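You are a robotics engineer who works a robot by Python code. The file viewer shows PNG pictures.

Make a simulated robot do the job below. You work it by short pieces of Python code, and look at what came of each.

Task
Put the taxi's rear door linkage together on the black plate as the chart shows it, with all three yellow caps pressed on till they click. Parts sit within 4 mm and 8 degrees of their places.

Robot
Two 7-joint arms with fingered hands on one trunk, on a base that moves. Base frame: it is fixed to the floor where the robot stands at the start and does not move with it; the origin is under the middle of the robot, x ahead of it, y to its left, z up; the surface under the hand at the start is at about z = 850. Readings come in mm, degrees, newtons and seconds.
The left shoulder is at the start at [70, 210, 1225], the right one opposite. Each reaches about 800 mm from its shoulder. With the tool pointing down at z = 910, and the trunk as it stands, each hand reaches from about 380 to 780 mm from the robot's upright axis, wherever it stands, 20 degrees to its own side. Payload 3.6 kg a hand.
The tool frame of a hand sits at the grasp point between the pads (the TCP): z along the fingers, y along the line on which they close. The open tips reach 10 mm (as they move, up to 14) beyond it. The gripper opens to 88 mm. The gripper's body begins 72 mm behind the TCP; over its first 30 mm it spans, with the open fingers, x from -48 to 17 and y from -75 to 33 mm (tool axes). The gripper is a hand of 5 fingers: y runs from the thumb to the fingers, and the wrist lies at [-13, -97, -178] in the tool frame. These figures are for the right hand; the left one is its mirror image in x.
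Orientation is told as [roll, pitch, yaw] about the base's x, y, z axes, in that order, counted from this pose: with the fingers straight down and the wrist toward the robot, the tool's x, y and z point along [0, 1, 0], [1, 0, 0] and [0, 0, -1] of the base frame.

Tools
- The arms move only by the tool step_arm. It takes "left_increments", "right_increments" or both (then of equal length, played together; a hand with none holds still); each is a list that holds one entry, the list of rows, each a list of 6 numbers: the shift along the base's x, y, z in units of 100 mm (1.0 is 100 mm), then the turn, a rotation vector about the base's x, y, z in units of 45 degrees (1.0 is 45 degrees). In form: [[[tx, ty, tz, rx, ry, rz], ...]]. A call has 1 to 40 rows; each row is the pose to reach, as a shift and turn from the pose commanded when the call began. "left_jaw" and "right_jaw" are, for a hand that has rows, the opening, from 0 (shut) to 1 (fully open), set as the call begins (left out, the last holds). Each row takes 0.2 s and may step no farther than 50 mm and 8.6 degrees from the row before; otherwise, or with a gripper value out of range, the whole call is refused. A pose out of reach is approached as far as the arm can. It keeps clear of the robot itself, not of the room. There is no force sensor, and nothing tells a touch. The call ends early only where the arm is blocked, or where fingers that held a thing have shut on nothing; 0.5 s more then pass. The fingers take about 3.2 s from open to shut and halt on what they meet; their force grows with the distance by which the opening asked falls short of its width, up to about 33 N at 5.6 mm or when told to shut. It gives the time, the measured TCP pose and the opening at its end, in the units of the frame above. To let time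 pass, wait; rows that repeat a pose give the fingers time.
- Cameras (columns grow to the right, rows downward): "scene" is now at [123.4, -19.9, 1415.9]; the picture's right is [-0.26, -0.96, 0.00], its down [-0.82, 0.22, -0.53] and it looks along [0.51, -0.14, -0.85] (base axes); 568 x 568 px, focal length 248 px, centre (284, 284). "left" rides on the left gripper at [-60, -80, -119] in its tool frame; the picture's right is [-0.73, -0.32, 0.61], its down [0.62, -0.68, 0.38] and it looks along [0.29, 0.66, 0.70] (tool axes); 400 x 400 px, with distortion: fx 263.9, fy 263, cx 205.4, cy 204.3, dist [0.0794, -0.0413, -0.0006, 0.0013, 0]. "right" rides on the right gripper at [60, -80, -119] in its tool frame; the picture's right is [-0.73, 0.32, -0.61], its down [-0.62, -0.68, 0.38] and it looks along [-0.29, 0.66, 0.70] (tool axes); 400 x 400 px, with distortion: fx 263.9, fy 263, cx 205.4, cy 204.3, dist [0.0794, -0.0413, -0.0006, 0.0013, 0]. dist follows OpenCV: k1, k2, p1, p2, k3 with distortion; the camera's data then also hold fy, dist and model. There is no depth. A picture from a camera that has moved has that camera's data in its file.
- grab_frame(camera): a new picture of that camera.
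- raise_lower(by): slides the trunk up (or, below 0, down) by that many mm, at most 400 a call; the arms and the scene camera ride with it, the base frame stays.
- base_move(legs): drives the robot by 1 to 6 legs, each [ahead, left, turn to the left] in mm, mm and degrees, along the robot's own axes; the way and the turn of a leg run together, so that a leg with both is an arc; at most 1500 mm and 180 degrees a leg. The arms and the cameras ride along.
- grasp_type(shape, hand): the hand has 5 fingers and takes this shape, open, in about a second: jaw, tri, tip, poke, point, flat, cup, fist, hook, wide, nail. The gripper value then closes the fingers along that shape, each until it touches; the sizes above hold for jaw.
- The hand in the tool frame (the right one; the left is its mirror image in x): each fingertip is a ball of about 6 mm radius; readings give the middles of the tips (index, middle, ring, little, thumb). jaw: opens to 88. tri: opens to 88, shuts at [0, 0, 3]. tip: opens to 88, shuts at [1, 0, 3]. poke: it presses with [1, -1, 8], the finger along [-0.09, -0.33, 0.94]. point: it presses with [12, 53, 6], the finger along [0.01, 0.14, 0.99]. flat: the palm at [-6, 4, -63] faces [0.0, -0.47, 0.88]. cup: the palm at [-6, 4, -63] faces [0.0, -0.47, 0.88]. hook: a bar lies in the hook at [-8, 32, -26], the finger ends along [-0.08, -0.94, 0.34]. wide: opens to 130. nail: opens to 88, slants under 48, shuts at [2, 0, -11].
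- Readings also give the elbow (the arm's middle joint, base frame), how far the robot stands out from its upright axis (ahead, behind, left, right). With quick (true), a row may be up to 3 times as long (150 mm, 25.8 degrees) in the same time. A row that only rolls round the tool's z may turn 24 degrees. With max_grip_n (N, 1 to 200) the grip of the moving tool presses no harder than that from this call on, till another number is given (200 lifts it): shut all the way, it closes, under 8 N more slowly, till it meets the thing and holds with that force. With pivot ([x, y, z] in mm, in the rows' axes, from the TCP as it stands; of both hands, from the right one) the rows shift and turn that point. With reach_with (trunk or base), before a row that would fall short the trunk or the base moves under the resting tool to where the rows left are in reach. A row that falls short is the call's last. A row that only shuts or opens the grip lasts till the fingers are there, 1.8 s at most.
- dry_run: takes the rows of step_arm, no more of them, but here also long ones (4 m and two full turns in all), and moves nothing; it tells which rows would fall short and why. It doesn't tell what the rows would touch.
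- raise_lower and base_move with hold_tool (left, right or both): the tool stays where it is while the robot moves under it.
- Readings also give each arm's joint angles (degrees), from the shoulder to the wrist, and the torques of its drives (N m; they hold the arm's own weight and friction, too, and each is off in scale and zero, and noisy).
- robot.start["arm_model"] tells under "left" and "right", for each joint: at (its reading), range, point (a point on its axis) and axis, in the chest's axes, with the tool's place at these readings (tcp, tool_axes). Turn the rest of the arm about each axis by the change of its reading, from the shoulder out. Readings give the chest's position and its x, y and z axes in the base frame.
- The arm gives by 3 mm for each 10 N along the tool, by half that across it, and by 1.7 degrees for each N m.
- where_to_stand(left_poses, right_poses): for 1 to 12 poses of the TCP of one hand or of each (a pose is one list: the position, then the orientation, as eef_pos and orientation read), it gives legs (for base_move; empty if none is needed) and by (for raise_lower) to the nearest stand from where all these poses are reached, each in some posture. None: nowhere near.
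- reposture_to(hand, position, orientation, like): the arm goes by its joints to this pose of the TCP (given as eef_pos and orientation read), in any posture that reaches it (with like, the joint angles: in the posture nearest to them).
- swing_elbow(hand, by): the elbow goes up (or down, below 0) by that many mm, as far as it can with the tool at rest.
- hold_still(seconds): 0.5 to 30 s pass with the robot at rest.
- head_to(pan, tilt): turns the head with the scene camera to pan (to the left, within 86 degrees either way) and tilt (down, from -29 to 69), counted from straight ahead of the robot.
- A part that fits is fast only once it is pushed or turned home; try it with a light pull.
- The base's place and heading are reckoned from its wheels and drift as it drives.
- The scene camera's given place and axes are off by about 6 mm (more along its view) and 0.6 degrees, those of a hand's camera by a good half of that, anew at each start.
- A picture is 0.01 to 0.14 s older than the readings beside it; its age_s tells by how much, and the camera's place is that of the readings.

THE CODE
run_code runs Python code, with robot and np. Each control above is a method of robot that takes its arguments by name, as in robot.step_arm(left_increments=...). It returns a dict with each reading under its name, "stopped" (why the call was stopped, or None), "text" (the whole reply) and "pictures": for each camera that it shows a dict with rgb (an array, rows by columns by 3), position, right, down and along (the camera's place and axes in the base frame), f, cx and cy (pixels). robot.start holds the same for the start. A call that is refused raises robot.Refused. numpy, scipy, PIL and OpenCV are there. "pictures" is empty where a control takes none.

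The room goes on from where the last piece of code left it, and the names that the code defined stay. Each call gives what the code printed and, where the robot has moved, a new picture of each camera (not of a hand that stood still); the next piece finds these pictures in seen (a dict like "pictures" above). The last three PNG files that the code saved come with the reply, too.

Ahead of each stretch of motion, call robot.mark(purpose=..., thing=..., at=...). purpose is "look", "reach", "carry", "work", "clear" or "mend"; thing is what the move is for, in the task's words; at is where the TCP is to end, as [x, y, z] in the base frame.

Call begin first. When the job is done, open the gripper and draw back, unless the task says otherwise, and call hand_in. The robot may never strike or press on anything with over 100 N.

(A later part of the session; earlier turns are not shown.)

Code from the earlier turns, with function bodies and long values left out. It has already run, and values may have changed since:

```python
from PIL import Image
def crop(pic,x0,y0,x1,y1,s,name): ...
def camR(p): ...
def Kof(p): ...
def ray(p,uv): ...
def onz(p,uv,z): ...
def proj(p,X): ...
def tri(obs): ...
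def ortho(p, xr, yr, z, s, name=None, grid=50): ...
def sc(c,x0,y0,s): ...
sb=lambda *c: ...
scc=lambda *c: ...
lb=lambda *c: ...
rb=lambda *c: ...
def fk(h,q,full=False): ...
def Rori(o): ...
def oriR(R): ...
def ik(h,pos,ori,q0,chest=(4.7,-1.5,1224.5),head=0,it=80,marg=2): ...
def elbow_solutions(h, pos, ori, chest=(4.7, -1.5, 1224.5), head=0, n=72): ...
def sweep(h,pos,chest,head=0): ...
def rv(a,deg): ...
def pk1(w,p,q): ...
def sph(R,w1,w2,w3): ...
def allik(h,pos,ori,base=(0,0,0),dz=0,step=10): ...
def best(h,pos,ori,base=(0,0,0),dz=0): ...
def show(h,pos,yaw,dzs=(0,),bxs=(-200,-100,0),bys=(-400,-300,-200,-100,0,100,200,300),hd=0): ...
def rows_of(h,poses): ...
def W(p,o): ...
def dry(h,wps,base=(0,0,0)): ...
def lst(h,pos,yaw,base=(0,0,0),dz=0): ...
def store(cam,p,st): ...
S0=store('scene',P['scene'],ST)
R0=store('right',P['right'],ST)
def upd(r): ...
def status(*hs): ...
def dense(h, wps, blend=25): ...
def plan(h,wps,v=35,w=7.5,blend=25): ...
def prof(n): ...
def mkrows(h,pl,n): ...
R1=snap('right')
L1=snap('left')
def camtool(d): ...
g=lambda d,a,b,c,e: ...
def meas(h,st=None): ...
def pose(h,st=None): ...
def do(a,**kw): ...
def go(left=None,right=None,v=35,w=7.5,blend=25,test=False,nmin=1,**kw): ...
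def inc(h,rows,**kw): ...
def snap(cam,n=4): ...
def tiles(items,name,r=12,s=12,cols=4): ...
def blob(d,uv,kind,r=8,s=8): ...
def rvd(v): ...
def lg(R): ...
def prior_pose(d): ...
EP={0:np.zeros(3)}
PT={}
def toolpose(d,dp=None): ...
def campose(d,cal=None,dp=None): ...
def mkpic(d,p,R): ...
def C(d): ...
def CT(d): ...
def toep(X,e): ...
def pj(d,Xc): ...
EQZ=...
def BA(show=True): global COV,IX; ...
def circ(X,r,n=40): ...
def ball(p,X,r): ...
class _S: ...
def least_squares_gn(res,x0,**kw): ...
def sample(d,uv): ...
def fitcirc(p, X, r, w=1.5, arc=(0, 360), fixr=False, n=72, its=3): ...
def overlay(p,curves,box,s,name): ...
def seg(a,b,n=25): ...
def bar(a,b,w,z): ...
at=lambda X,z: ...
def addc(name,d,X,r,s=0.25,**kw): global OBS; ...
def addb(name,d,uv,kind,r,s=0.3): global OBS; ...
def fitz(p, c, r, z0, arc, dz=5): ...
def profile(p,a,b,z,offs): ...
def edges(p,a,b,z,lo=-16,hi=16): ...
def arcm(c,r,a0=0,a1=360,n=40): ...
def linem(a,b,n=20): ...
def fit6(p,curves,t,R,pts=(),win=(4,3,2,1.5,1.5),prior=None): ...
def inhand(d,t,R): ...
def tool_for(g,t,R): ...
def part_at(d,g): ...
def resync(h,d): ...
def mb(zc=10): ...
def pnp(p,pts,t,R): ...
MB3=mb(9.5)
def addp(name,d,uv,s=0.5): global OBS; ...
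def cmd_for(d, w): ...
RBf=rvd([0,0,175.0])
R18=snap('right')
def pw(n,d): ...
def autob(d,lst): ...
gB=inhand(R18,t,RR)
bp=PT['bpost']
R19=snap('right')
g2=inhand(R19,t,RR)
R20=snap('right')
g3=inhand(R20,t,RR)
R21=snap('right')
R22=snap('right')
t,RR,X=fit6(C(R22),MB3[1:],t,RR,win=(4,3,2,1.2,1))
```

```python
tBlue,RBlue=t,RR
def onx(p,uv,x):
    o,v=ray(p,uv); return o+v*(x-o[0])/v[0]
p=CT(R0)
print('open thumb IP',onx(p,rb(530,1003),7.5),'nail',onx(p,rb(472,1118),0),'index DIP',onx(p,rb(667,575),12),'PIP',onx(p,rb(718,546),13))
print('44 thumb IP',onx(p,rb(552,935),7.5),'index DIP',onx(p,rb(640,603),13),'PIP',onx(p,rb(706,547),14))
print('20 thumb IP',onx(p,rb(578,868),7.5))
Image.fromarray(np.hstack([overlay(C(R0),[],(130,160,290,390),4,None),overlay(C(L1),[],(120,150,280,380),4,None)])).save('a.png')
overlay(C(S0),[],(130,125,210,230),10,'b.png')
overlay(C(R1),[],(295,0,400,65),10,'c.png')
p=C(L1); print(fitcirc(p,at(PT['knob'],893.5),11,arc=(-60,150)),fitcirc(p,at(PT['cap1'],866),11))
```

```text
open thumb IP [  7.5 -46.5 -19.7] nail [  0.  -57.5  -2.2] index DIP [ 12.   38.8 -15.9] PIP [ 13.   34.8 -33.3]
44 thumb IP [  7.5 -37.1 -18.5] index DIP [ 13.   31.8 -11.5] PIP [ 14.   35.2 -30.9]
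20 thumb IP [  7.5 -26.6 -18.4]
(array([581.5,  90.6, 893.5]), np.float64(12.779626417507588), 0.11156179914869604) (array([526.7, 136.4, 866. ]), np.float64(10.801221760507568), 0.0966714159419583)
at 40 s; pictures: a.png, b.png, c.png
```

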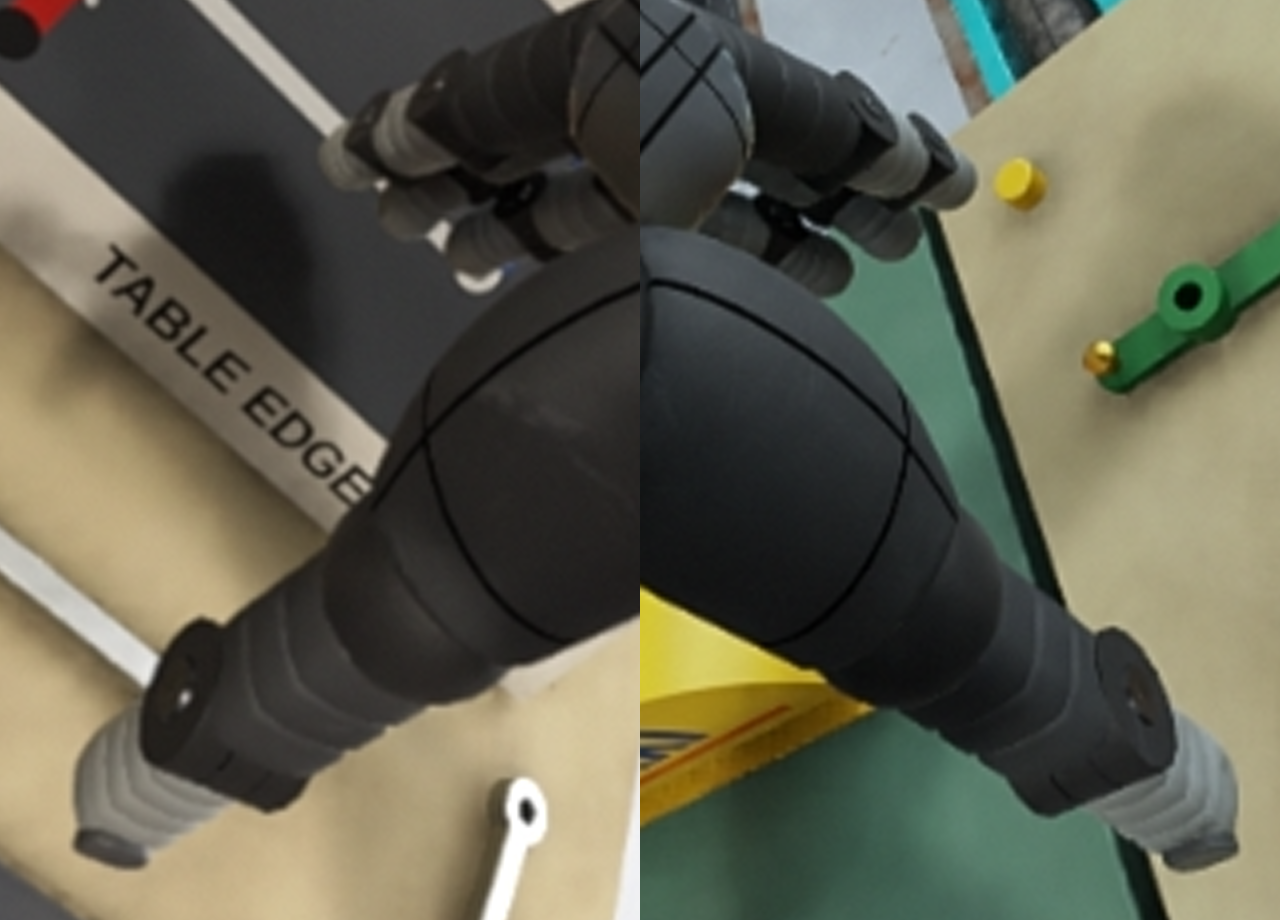

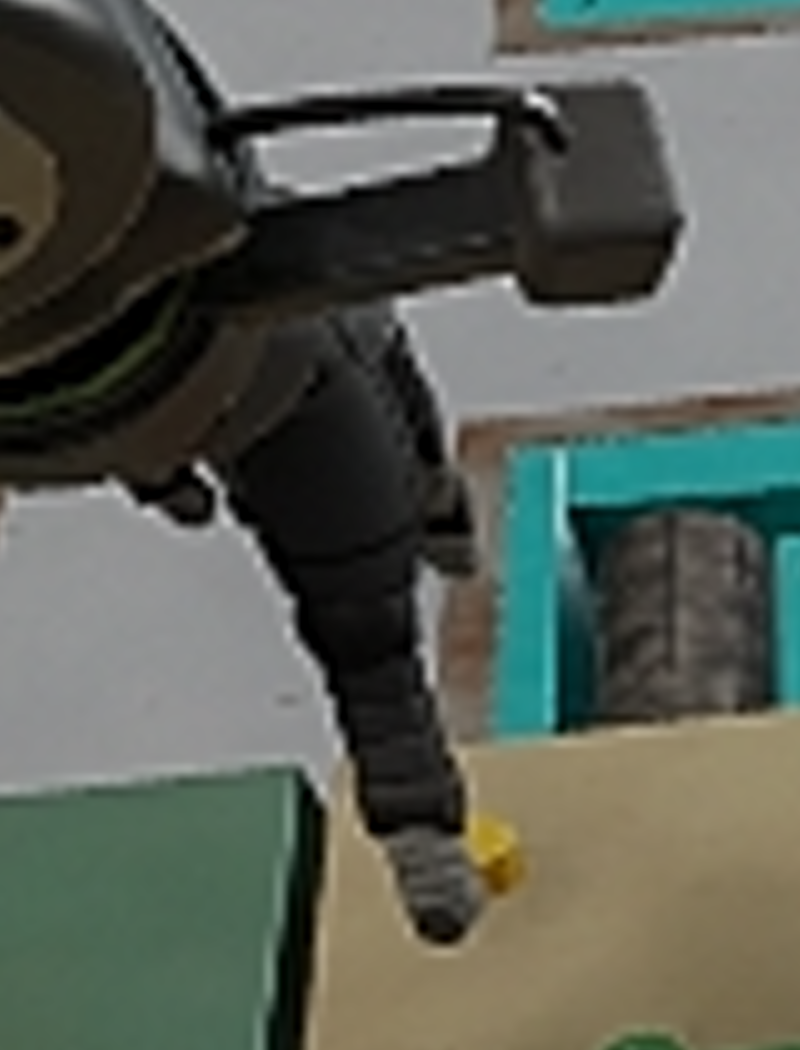

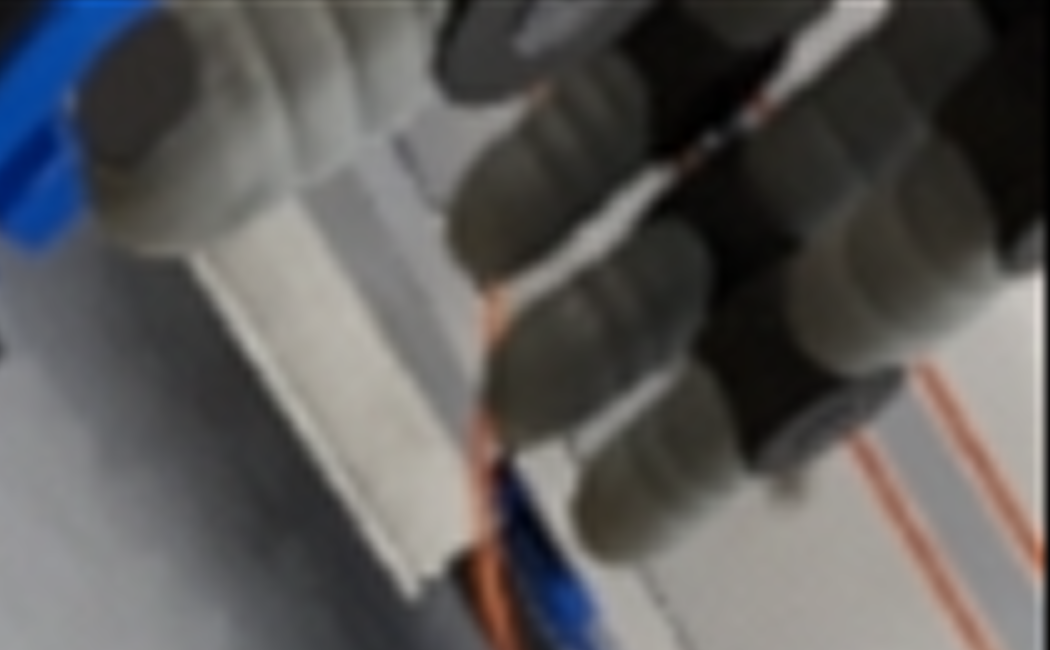

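```python
def dry2(L,Rr,base=(0,0,0)):
    a={h+'_increments':rows_of(h,[W(np.array(p)-np.array(base),o) for p,o in w]) for h,w in(('left',L),('right',Rr))}
    return robot.dry_run(**a)['text'].split('fingertips')[0][:-6]
def redseq(yl,yr,bx=0):
    L=[];Rr=[]
    for hub,hd,z in [((574.7,-63.2),87.7,915),((574.7,-63.2),87.7,851),((574.7,-63.2),87.7,900),((540-bx*.3,-60),115,900),((490-bx*.7,-45),145,900),((431.3-bx,-30),175,900),((431.3-bx,-30),175,861)]:
        u=np.array([np.cos(np.radians(hd)),np.sin(np.radians(hd))])
        Rr.append((at(hub,z+11),yr+hd-87.7)); L.append((at(np.array(hub)+155*u,z+30),yl+hd-87.7))
    return L,Rr
for bx in (0,-100):
  for yl in(-95,-110,-125):
    for yr in (-15,-2):
        print(bx,yl,yr,dry2(*redseq(yl,yr,bx)))
```

```text
0 -95 -15 every row is in reach
0 -95 -2 right hand would fall short: row 6, 7 (row 6: joint 3, 7 at its end (1 is at the shoulder); short by 21.0 mm and 12.0 degrees; another posture of the arm reaches the last pose; with reach_with the robot looks for a place from which the rows are in reach)
0 -110 -15 every row is in reach
0 -110 -2 right hand would fall short: row 6, 7 (row 6: joint 3, 7 at its end (1 is at the shoulder); short by 20.0 mm and 12.0 degrees; another posture of the arm reaches the last pose; with reach_with the robot looks for a place from which the rows are in reach)
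0 -125 -15 left hand would fall short: row 2, 6 (row 2: joint 5, 6 at its end (1 is at the shoulder); short by 11.0 mm and 0.0 degrees; another posture of the arm reaches the last pose; with reach_with the robot looks for a place from which the rows are in reach)
0 -125 -2 left hand would fall short: row 2, 6 (row 2: joint 5, 6 at its end (1 is at the shoulder); short by 11.0 mm and 0.0 degrees; another posture of the arm reaches the last pose; with reach_with the robot looks for a place from which the rows are in reach)
right hand would fall short: row 6, 7 (row 6: joint 3, 7 at its end (1 is at the shoulder); short by 21.0 mm and 12.0 degrees; another posture of the arm reaches the last pose; with reach_with the robot looks for a place from which the rows are in reach)
-100 -95 -15 right hand would fall short: row 6, 7 (row 6: joint 7 at its end (1 is at the shoulder); short by 16.0 mm and 14.0 degrees; another posture of the arm reaches the last pose; with reach_with the robot looks for a place from which the rows are in reach)
-100 -95 -2 right hand would fall short: row 6, 7 (row 6: joint 7 at its end (1 is at the shoulder); short by 32.0 mm and 31.0 degrees; another posture of the arm reaches the last pose; with reach_with the robot looks for a place from which the rows are in reach)
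-100 -110 -15 right hand would fall short: row 6, 7 (row 6: joint 7 at its end (1 is at the shoulder); short by 16.0 mm and 14.0 degrees; another posture of the arm reaches the last pose; with reach_with the robot looks for a place from which the rows are in reach)
-100 -110 -2 right hand would fall short: row 6, 7 (row 6: joint 7 at its end (1 is at the shoulder); short by 32.0 mm and 31.0 degrees; another posture of the arm reaches the last pose; with reach_with the robot looks for a place from which the rows are in reach)
-100 -125 -15 left hand would fall short: row 2, 5 (row 2: joint 5, 6 at its end (1 is at the shoulder); short by 11.0 mm and 0.0 degrees; another posture of the arm reaches the last pose; with reach_with the robot looks for a place from which the rows are in reach)
right hand would fall short: row 6, 7 (row 6: joint 7 at its end (1 is at the shoulder); short by 16.0 mm and 14.0 degrees; another posture of the arm reaches the last pose; with reach_with the robot looks for a place from which the rows are in reach)
-100 -125 -2 left hand would fall short: row 2, 5 (row 2: joint 5, 6 at its end (1 is at the shoulder); short by 11.0 mm and 0.0 degrees; another posture of the arm reaches the last pose; with reach_with the robot looks for a place from which the rows are in reach)
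right hand would fall short: row 6, 7 (row 6: joint 7 at its end (1 is at the shoulder); short by 32.0 mm and 31.0 degrees; another posture of the arm reaches the last pose; with reach_with the robot looks for a place from which the rows are in reach)
at 40 s; pictures: scene
```

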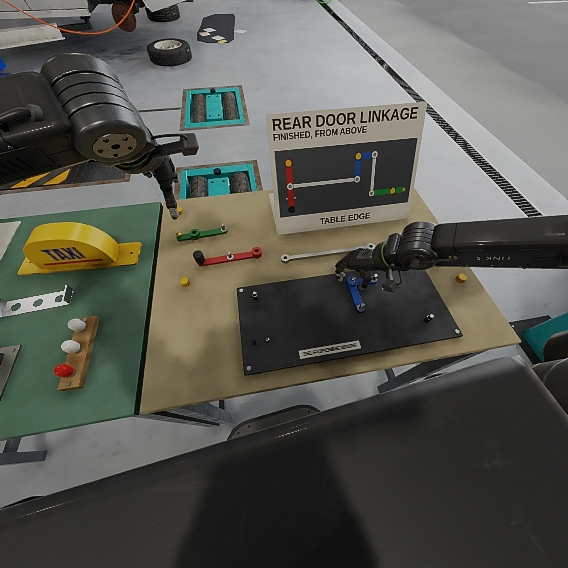

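```python
c3=PT['cap3']
robot.mark(purpose='reach',thing='yellow cap',at=[float(c3[0]),float(c3[1]),862])
r=go(right=[W((408.5,-276.7,925),[1,4,38.9]),W(at(c3,925),10),W(at(c3,892),10)],v=35,blend=18,right_jaw=0.42)
R23=snap('right');S7=snap('scene')
overlay(C(R23),[np.r_[circ(at(c3,866),11),circ(at(c3,851),11)],np.array(list(PT.values()))],(0,0,400,400),3,'a.png')
```

```text
NOT MOVED 13 right hand would fall short: row 4, 5, 6, 7, 8, 9, 10, 11, 12, 13 (row 4: joint 3, 7 at its end (1 is at the shoulder); short by 33.0 mm and 3.0 degrees; another posture of the arm reaches the last pose; with reach_with the robot looks for a place from which the rows are in reach)
right fingertips at the last pose, as now bent (base frame): [[375.0, -559.0, 890.0], [378.0, -573.0, 890.0], [347.0, -592.0, 940.0], [348.0, -602.0, 945.0], [322.0, -575.0, 890.0]]
pic 32 right 39.7
pic 33 scene 39.7
Traceback (most recent call last):
  File "code42", line 6, in <module>
    overlay(C(R23),[np.r_[circ(at(c3,866),11),circ(at(c3,851),11)],np.array(list(PT.values()))],(0,0,400,400),3,'a.png')
    ~~~~~~~^^^^^^^^^^^^^^^^^^^^^^^^^^^^^^^^^^^^^^^^^^^^^^^^^^^^^^^^^^^^^^^^^^^^^^^^^^^^^^^^^^^^^^^^^^^^^^^^^^^^^^^^^^^^^
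  File "code14", line 21, in overlay
    for q in proj(p,cv): cv2.circle(im,(int(round((q[0]-x0)*s)),int(round((q[1]-y0)*s))),1,cols[i%5],-1)
                         ~~~~~~~~~~^^^^^^^^^^^^^^^^^^^^^^^^^^^^^^^^^^^^^^^^^^^^^^^^^^^^^^^^^^^^^^^^^^^^^
cv2.error: OpenCV(4.12.0) :-1: error: (-5:Bad argument) in function 'circle'
> Overload resolution failed:
>  - Can't parse 'center'. Sequence item with index 0 has a wrong type
>  - Can't parse 'center'. Sequence item with index 0 has a wrong type
at 40 s; pictures: scene
```

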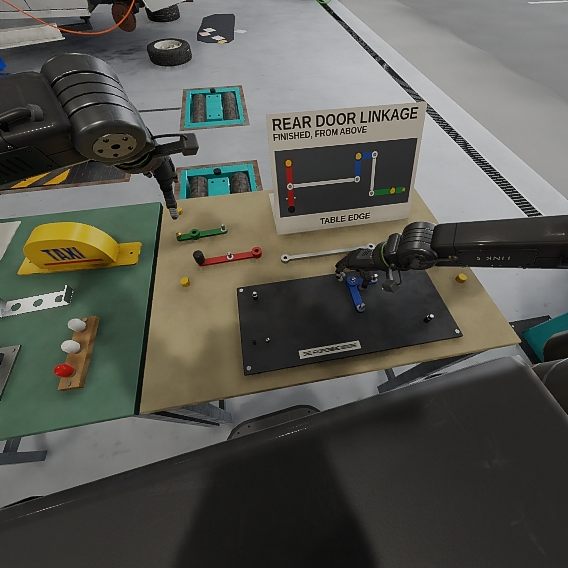

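```python
_ov=overlay
def overlay(p,curves,box,s,name):
    cs=[]
    for cv in curves:
        cv=np.atleast_2d(cv); v=cv-p['position']; cv=cv[(v@p['along'])/np.linalg.norm(v,axis=1)>0.55]
        if len(cv): cs.append(cv)
    return _ov(p,cs,box,s,name)
r=go(right=[W((408.5,-276.7,922),[1,3,33]),W((395,-345,925),0),W(at(c3,925),-35),W(at(c3,892),-35)],v=35,blend=18,right_jaw=0.42)
if r:
    R23=snap('right');S7=snap('scene')
    overlay(C(R23),[np.r_[circ(at(c3,866),11),circ(at(c3,851),11)],np.array(list(PT.values()))],(0,0,400,400),3,'a.png')
```

```text
rows 15
right cmd [ 350.  -570.8  892. ] [  0.   0. -35.] meas-cmd [0.4 2.  1.2] [-0.1 -0.1  0. ]
right [350.4, -568.8, 893.2] [0.0, -0.1, -35.0] w 36.6 q [99.2, 109.0, -125.2, 108.6, -137.0, 40.6, -120.2] 
   tq [1.54, -1.54, 5.98, 0.83, -0.18, -0.3, -0.01] tips [[7.0, 25.3, 2.8], [-7.6, 25.0, 2.3], [-20.9, -5.1, -47.1], [-31.1, -7.2, -52.4], [-0.2, -25.7, 3.1]]
t 43.3 chest [2.6, -1.5, 1224.2] base [0.3, -1.1, 0.1]
pic 34 right 43.3
pic 35 scene 43.3
at 43 s; pictures: scene, right, a.png
```

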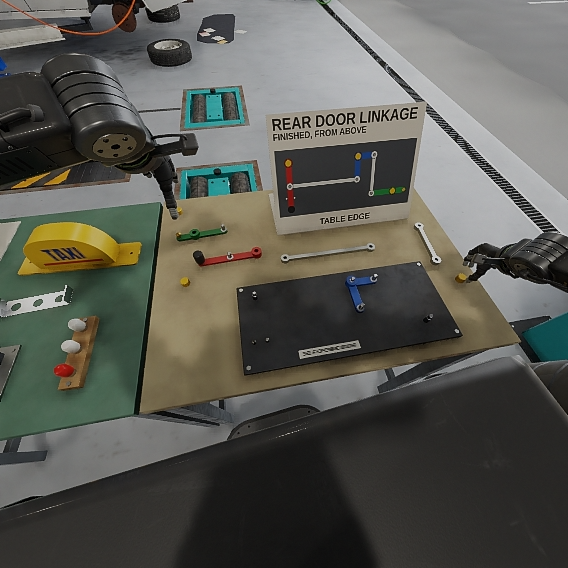

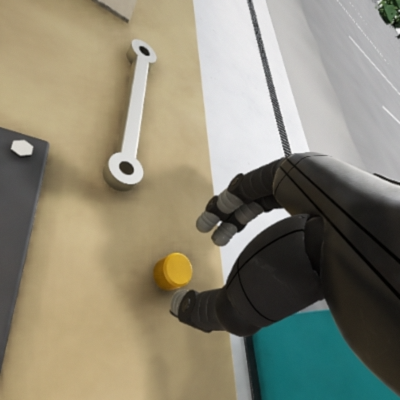

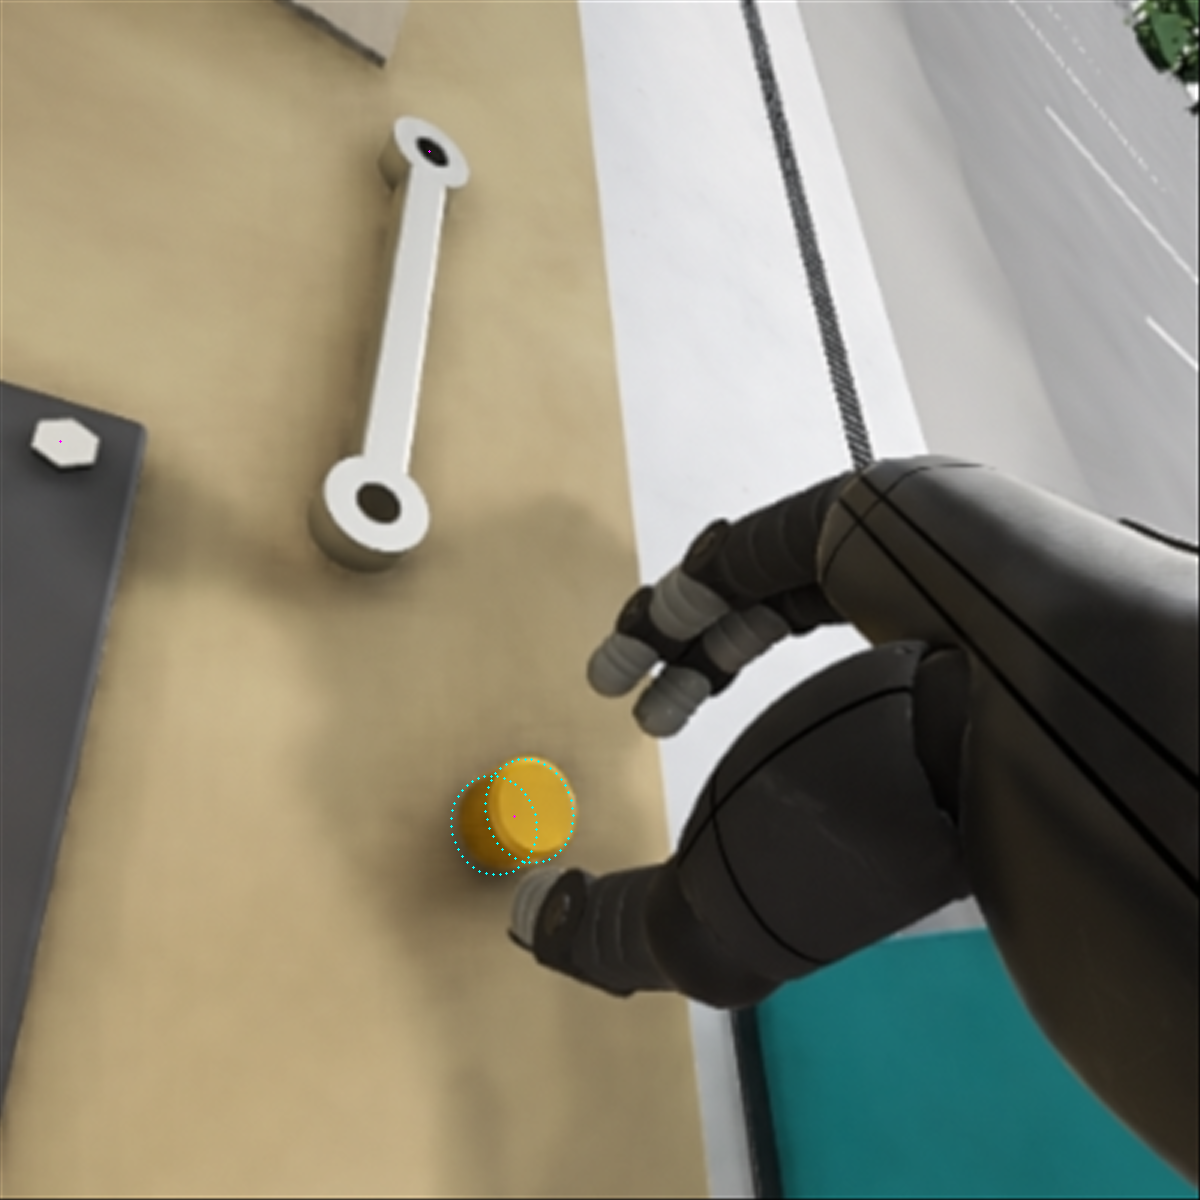

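```python
it=autob(R23,[('scrFR','bright',18),('slF','dark',8),('cap3','yellow',30)])+[addb('slN',R23,rb(378,502),'dark',12),addb('slN',S7,scc(684,298),'dark',3.5)]+autob(S7,[('scrFR','bright',3),('scrFL','bright',3),('scrNL','bright',4),('slF','dark',3),('llR','dark',3),('llL','dark',3),('ghub','dark',3)])
it+=autob(R22,[('rhub','dark',7),('llL','dark',8),('llR','dark',8)])+[addc('bpost',R22,PT['bpost'],3.2,w=.7)]
it+=[addc('BL',R22,tBlue+RBlue@[75,0,28],3.4,w=.5),addc('BS',R22,tBlue+RBlue@[0,60,28],3.4,w=.5)]
EQZ[3].append('slN'); EQZ[4]+=['BL','BS']
tiles(it,'b.png',r=16,s=6,cols=6)
BA(show=['bpost','cap3','slF','slN','BL','BS','rpost'])
print(np.linalg.norm(PT['slF']-PT['slN']))
p=C(R23); c3=PT['cap3']
print(fitcirc(p,PT['slN'],5.1,w=1),fitcirc(p,PT['slN'],12,w=1.5),fitz(p,PT['slN'],12,851,(130,200)),edges(p,PT['slN']*.8+PT['slF']*.2,PT['slN']*.3+PT['slF']*.7,PT['slN'][2]))
print(fitcirc(p,at(c3,851.2),11,arc=(40,190)),fitcirc(p,at(c3,865),11,arc=(-150,10)))
overlay(p,[],(145,245,205,300),14,'c.png')
r=go(right=[cmd_for(R23,W(at(c3,861.6)-0.8*np.array([np.cos(-.61),np.sin(-.61),0]),-35))],v=14)
r=inc('right',[[0,0,0]],right_jaw=0.0,max_grip_n=10)
R24=snap('right')
overlay(C(R24),[np.r_[circ(at(c3,865),11),circ(at(c3,851.2),11)]],(150,200,260,310),8,'a.png')
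```

```text
bpost 31 [ 409.2 -279.5  889.1] 3.15 0.06
BL 31 [ 334.7 -271.1  888.7] 3.4 0.03
BS 31 [ 402.7 -338.8  889.1] 3.5 0.04
cost 41.8 dof 131
scene [-1.11  0.21  5.26 -0.27  0.23 -0.29] [1.58 2.41 2.11 0.2  0.13 0.11]
left [ 1.08 -0.99 -2.18  0.01  0.1   0.07] [1.92 1.79 2.4  0.21 0.22 0.21]
right [-0.17 -2.64  0.67  0.24  0.1   0.13] [1.43 1.1  1.76 0.09 0.12 0.08]
BL [ 334.6 -270.6  888.8] [0.6 0.6 2.5]
BS [ 403.1 -338.6  888.8] [0.7 0.8 2.5]
bpost [ 409.5 -279.   888.8] [0.7 0.7 2.5]
cap3 [ 350.  -571.1  859.2] [0.8 1.  2.5]
rpost [431.4 -30.  888.8] [0.8 0.8 2.5]
slF [ 548.9 -564.5  863.5] [1.1 1.1 2.4]
slN [ 420.8 -540.9  863.5] [0.8 0.9 2.4]
big []
130.23497732783048
(array([ 420.8, -541. ,  863.5]), np.float64(5.187964721440356), 0.05008518965163598) (array([ 420.8, -541. ,  863.5]), np.float64(12.142284148699423), 0.07487419891522291) 851.6 [(-5.6, 10.5), (-4.1, 2.6), (5.3, 11.0), (11.3, 1.0)]
(array([ 350.7, -572.1,  851.2]), np.float64(10.77711778335936), 0.06800986423708158) (array([ 351. , -572.7,  865. ]), np.float64(10.664777296467916), 0.07191806341421297)
rows 4
right cmd [ 349.4 -571.7  861.1] [ -0.    0.1 -35. ] meas-cmd [-0.4  1.7  1. ] [-0.2 -0.1  0. ]
right [349.0, -570.0, 862.1] [-0.1, -0.1, -35.0] w 36.6 q [95.9, 105.0, -129.4, 105.1, -143.2, 34.9, -111.2] 
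   tq [1.13, -0.88, 5.83, 0.69, -0.18, -0.16, -0.01] tips [[7.0, 25.3, 2.8], [-7.6, 25.0, 2.3], [-20.9, -5.1, -47.1], [-31.1, -7.2, -52.4], [-0.2, -25.7, 3.1]]
t 44.6 chest [2.7, -1.5, 1223.8] base [0.3, -1.1, 0.1]
right cmd [ 349.4 -571.7  861.1] [ -0.    0.1 -35. ] meas-cmd [-0.1  1.9  0.9] [-0.2 -0.1  0. ]
right [349.3, -569.8, 862.0] [-0.1, -0.1, -35.0] w 14.2 q [95.9, 105.0, -129.4, 105.1, -143.3, 34.9, -111.2] 
   tq [1.55, -0.43, 5.91, 0.69, -0.11, -0.21, -0.03] tips [[7.2, 14.6, 2.7], [-6.7, 12.9, 3.6], [-20.8, -5.8, -51.0], [-30.4, -6.7, -55.7], [0.9, -13.9, 2.6]]
t 46.5 chest [2.7, -1.6, 1223.8] base [0.3, -1.1, 0.1]
pic 36 right 46.5
at 46 s; pictures: scene, right, b.png, c.png, a.png
```

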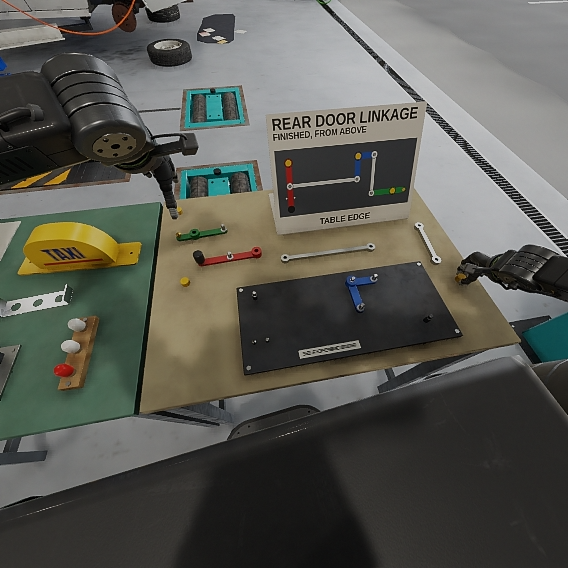

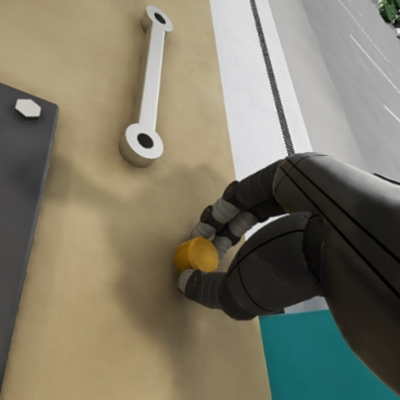

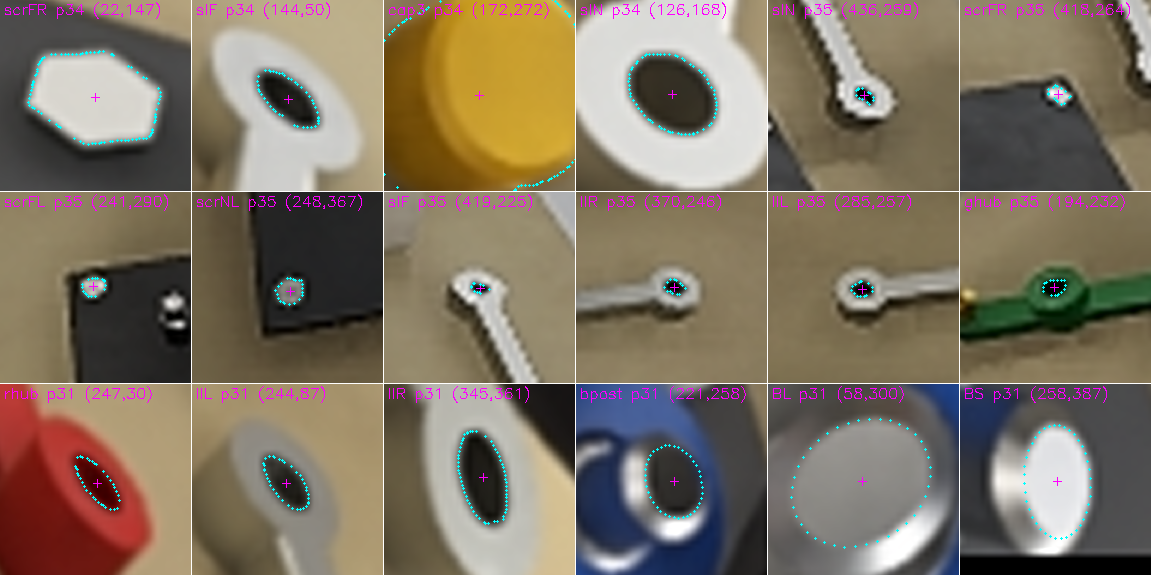

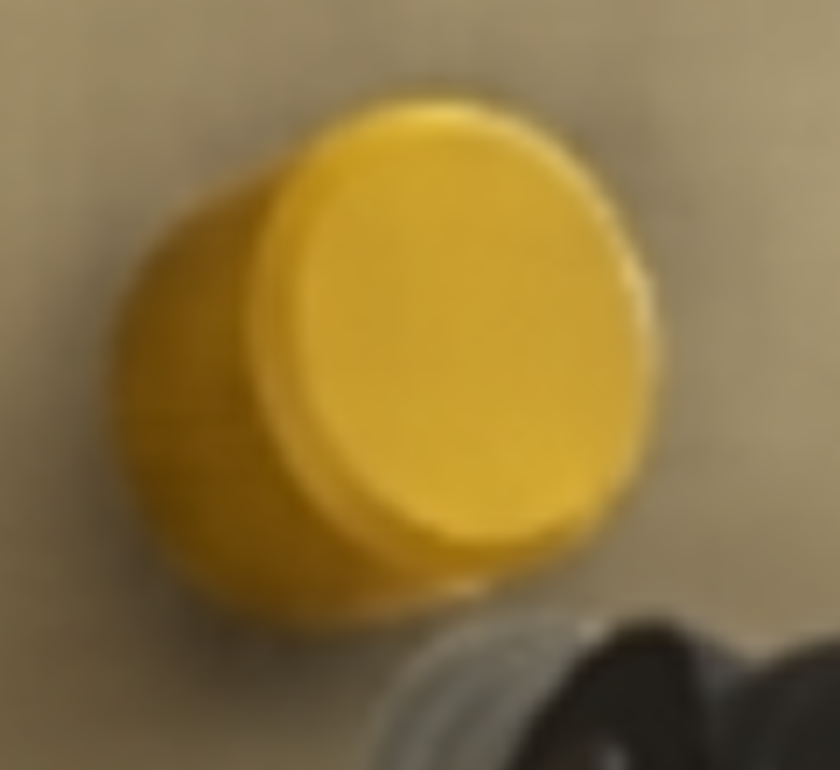

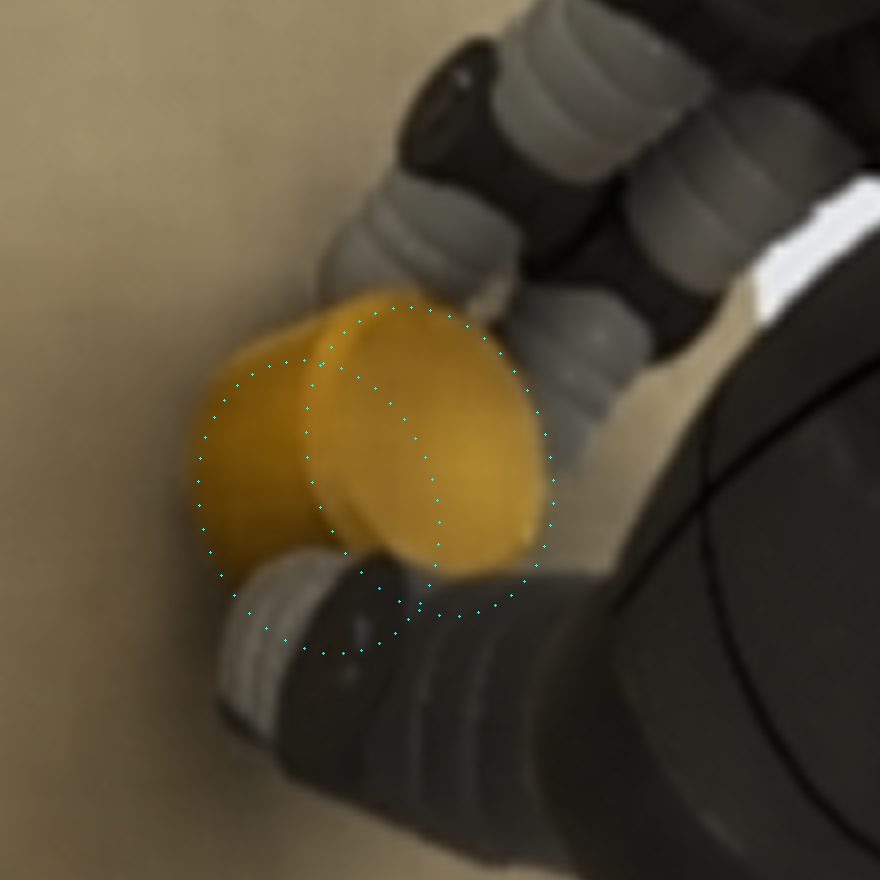

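```python
bp=PT['bpost']
robot.mark(purpose='carry',thing='yellow cap',at=[409.5,-279,890])
r=go(right=[W((349.4,-571.7,925),-33),W((405,-330,925),-8),W((409,-277.5,922),0)],v=35,blend=20)
R25=snap('right')
# cap model in a frame whose x is the tool's y (heading of the fingers)
def mcap(H=16,ch=1.2,r=10.9): return [arcm((0,0,0),r,60,165,30),arcm((0,0,H-ch),r,60,160,25),arcm((0,0,H),r-ch,-130,-10,30),arcm((0,0,H),r-ch,70,200,30)]
for H in(15,16,17):
    t,RR,X=fit6(C(R23),mcap(H),at((350.7,-572),851.2),rvd([0,0,-35]),win=(1.2,1,1),prior=np.array([5,5,5,.1,.1,.01]))
    if H==16: X23=X
MC=mcap(16)
t,RR,X24=fit6(C(R24),MC,at((351.2,-571),851.2),rvd([0,0,-35]),win=(2,1.2,1),prior=np.array([5,5,1,5,5,.01])); gC=inhand(R24,t,RR)
t,RR,X=fit6(C(R25),MC,*part_at(R25,gC),win=(2,1.2,1),prior=np.array([5,5,1,5,5,.01])); g2=inhand(R25,t,RR); print(gC[0],g2[0])
Image.fromarray(np.hstack([overlay(C(R23),[X23],(140,240,205,305),7,None),overlay(C(R24),[X24],(165,225,230,290),7,None),overlay(C(R25),[X],(165,225,230,290),7,None)])).save('b.png')
overlay(C(R25),[circ(bp,3.2),np.r_[circ(PT['BL'],3.4),circ(PT['BS'],3.4)]],(0,0,400,400),3,'a.png')
```

```text
rows 12
right cmd [ 409.  -277.5  922. ] [0. 0. 0.] meas-cmd [-0.1  1.9 -0.2] [-0.3  0.  -0.1]
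right [408.9, -275.6, 921.8] [-0.3, 0.0, -0.1] w 15.2 q [93.5, 79.2, -122.7, 135.8, -150.6, 56.3, -101.3] 
   tq [5.81, -0.13, 5.06, 1.42, -0.16, -0.2, -0.08] tips [[7.2, 14.6, 2.7], [-8.0, 12.3, 3.2], [-20.4, -3.9, -54.2], [-30.8, -5.2, -58.7], [0.0, -12.0, 2.6]]
t 49.5 chest [3.9, -2.0, 1224.3] base [0.3, -1.1, 0.1]
pic 37 right 49.5
fit t [ 350.3 -570.9  853.7] rpy [ -0.   0. -35.] res 0.14
fit t [ 350.4 -571.6  851.8] rpy [ -0.  -0. -35.] res 0.15
fit t [ 350.5 -572.1  850.1] rpy [ -0.  -0. -35.] res 0.22
fit t [ 350.7 -570.1  850.9] rpy [ -0.    0.6 -35. ] res 0.16
fit t [ 410.6 -275.3  910.7] rpy [ 1.8  0.9 -0. ] res 0.12
[ 1.2  0.8 10.5] [ 1.1  1.9 10.9]
at 49 s; pictures: scene, right, b.png, a.png
```

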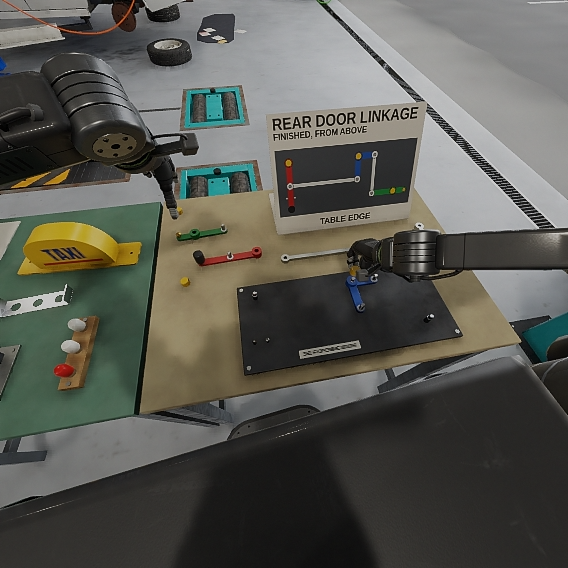

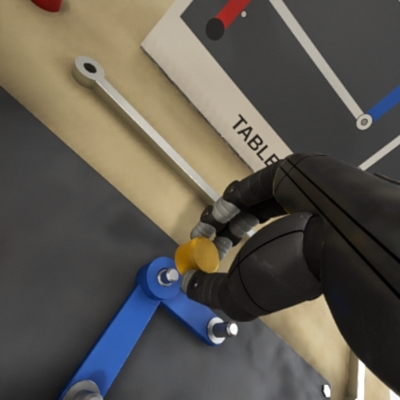

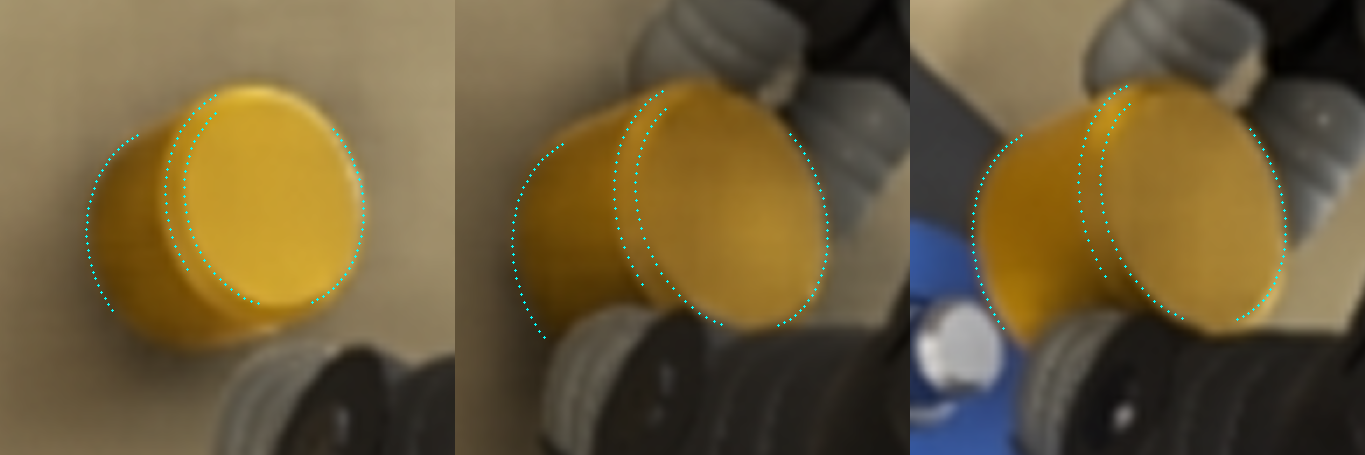

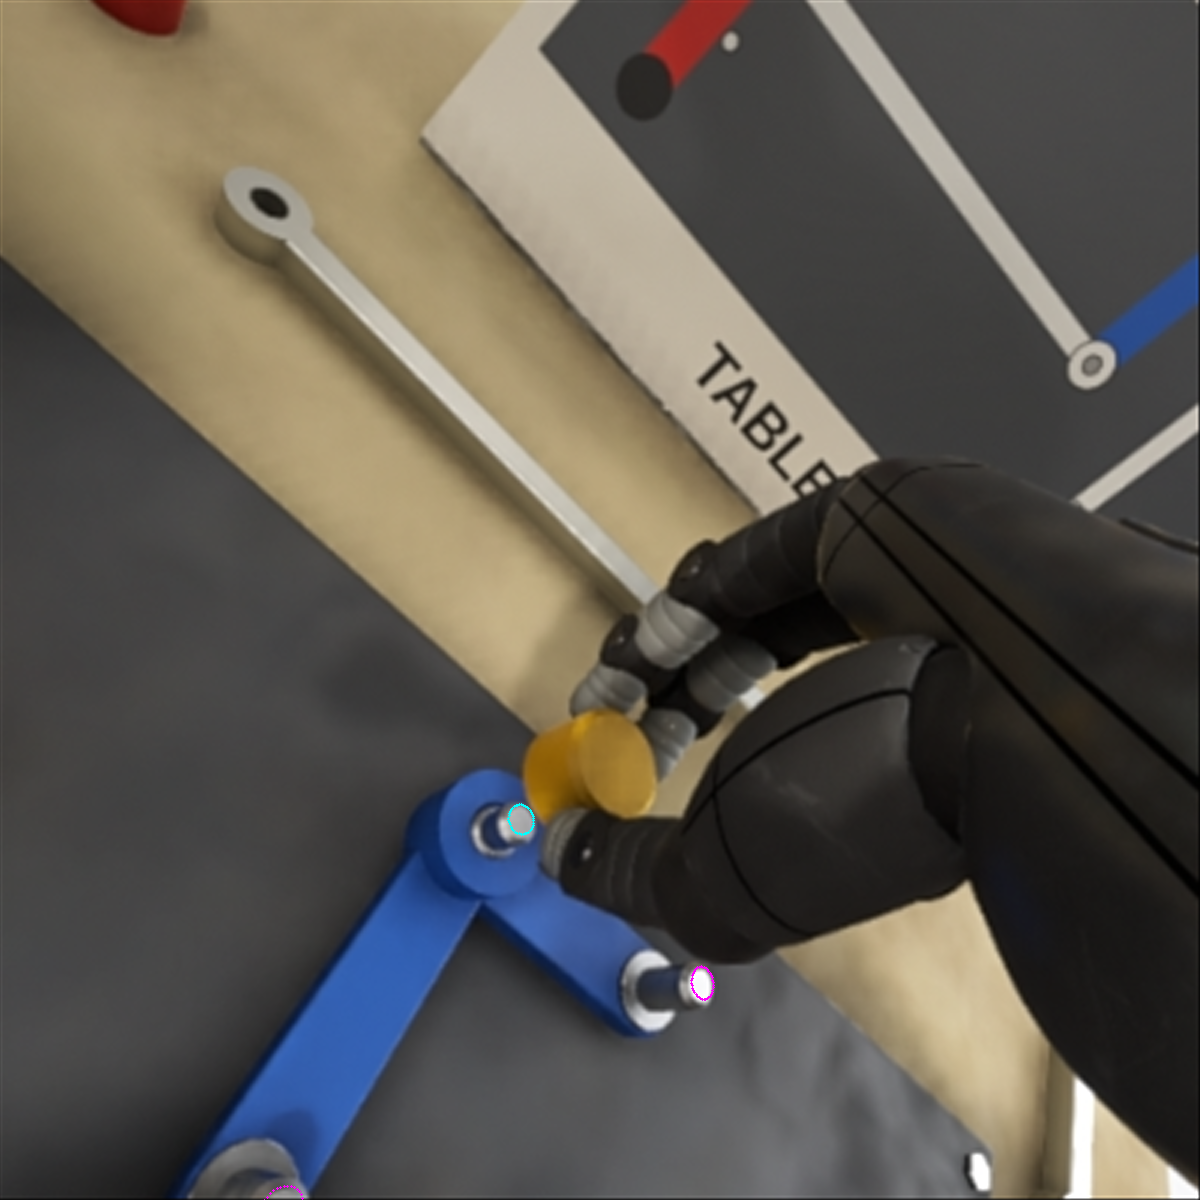

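```python
it=autob(R25,[('llL','dark',10)])+[addc('bpost',R25,PT['bpost'],3.2,w=.5,fixr=True),addc('BS',R25,PT['BS'],3.4,w=.6)]+autob(R24,[('scrFR','bright',20),('slF','dark',8),('slN','dark',13)])
BA(show=['bpost'])
bp=PT['bpost']; print('hub',fitcirc(C(R25),at(bp,879),14,arc=(20,200)))
t,RR,X=fit6(C(R25),MC,*part_at(R25,g2),win=(1.2,1),prior=np.array([5,5,1,5,5,.01])); gC=inhand(R25,t,RR)
Rc=rvd([0.6,0.3,0])
r=go(right=[cmd_for(R25,tool_for(gC,at(bp,897),Rc)),cmd_for(R25,tool_for(gC,at(bp,884.5),Rc))],v=5,blend=3)
R26=snap('right');R26['contact']=True
t,RR,X=fit6(C(R26),MC,*part_at(R26,gC),win=(3,2,1.2,1),prior=np.array([5,5,2,5,5,.01])); g2=inhand(R26,t,RR); print(gC[0],g2[0])
overlay(C(R26),[X,circ(at(bp,879),14),np.r_[circ(PT['BL'],3.4),circ(PT['BS'],3.4)]],(60,200,300,400),5,'a.png')
```

```text
bpost 37 [ 409.2 -278.9  888.8] 3.2 0.07
BS 37 [ 402.5 -338.4  888.8] 3.56 0.04
cost 43.5 dof 143
scene [-1.04  0.11  5.36 -0.29  0.21 -0.31] [1.55 2.39 2.1  0.19 0.13 0.11]
left [ 1.05 -0.89 -2.13 -0.    0.1   0.07] [1.92 1.77 2.39 0.21 0.22 0.21]
right [-0.19 -2.64  0.75  0.26  0.09  0.12] [1.39 1.08 1.74 0.09 0.11 0.08]
bpost [ 409.5 -278.8  888.7] [0.6 0.6 2.4]
big []
hub (array([ 409. , -278.4,  879. ]), np.float64(14.073446928395967), 0.06977307153168741)
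fit t [ 411.2 -275.3  910.4] rpy [ 2.3  0.6 -0. ] res 0.11
rows 7
right cmd [ 407.2 -280.7  896.1] [-1.7 -0.3  0. ] meas-cmd [-0.7  1.   0.7] [-0.3  0.  -0. ]
right [406.5, -279.7, 896.8] [-2.0, -0.3, 0.0] w 15.3 q [89.1, 77.1, -123.9, 133.7, -157.6, 55.8, -97.3] 
   tq [5.05, 0.78, 4.85, 1.84, -0.25, -0.15, -0.01] tips [[7.2, 14.6, 2.7], [-8.0, 12.3, 3.2], [-20.4, -3.9, -54.2], [-30.8, -5.2, -58.7], [0.0, -12.0, 2.6]]
t 51.3 chest [4.0, -2.1, 1224.3] base [0.3, -1.1, 0.1]
pic 38 right 51.3
fit t [ 408.3 -279.8  886.1] rpy [ 0.5  0.6 -0.1] res 0.12
[ 1.1  2.3 11.4] [ 1.4  1.7 10.7]
at 51 s; pictures: scene, right, a.png
```

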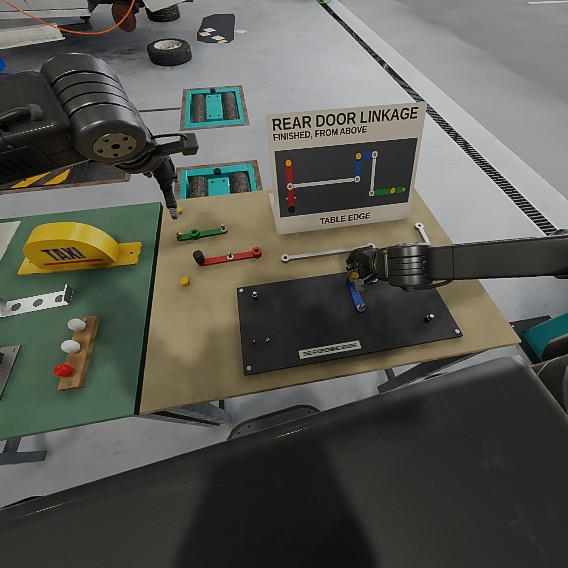

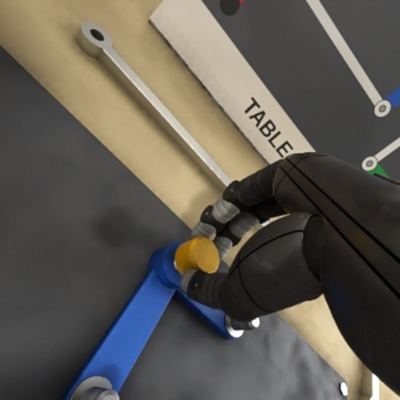

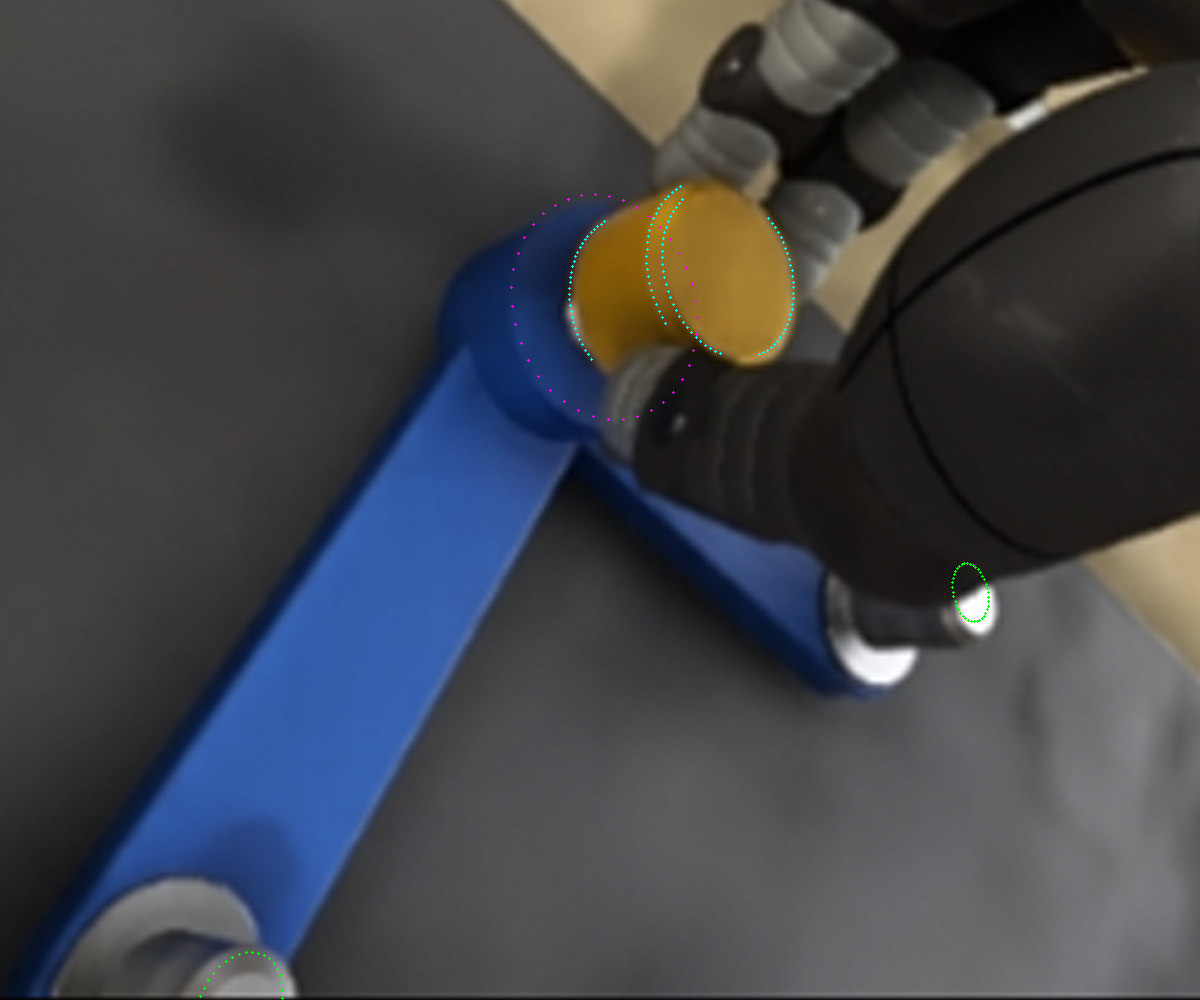

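```python
robot.mark(purpose='work',thing='yellow cap',at=[409.5,-279,888])
r=inc('right',[[0,0,-2],[0,0,-4],[0,0,-6],[0,0,-7.5]],max_grip_n=20)
R27=snap('right');R27['contact']=True
t,RR,X=fit6(C(R27),MC,*part_at(R27,gC),win=(4,3,2,1.2,1),prior=np.array([5,5,3,5,5,.01])); g2=inhand(R27,t,RR); print(gC[0],g2[0])
overlay(C(R27),[X,circ(at(bp,879),14),np.r_[circ(PT['BL'],3.4),circ(PT['BS'],3.4)]],(60,200,300,400),5,'a.png')
```

```text
right cmd [ 407.2 -280.7  888.6] [-1.7 -0.3  0. ] meas-cmd [0.7 0.9 1.6] [-0.3  0.  -0. ]
right [407.9, -279.8, 890.2] [-2.0, -0.3, 0.0] w 13.5 q [88.0, 76.4, -124.0, 132.9, -159.0, 55.5, -96.1] 
   tq [4.03, -0.16, 4.06, 2.77, 0.24, -0.6, 0.06] tips [[7.1, 13.9, 3.3], [-5.9, 11.4, 3.2], [-20.4, -3.9, -54.2], [-30.8, -5.2, -58.7], [-1.5, -11.8, 1.9]]
t 52.3 chest [4.2, -0.9, 1224.9] base [0.3, -1.1, 0.1]
pic 39 right 52.3
fit t [ 410.1 -279.2  878.5] rpy [-1.   0.4 -0. ] res 0.12
[ 1.1  2.3 11.4] [ 1.3  2.3 11.1]
at 52 s; pictures: scene, right, a.png
```

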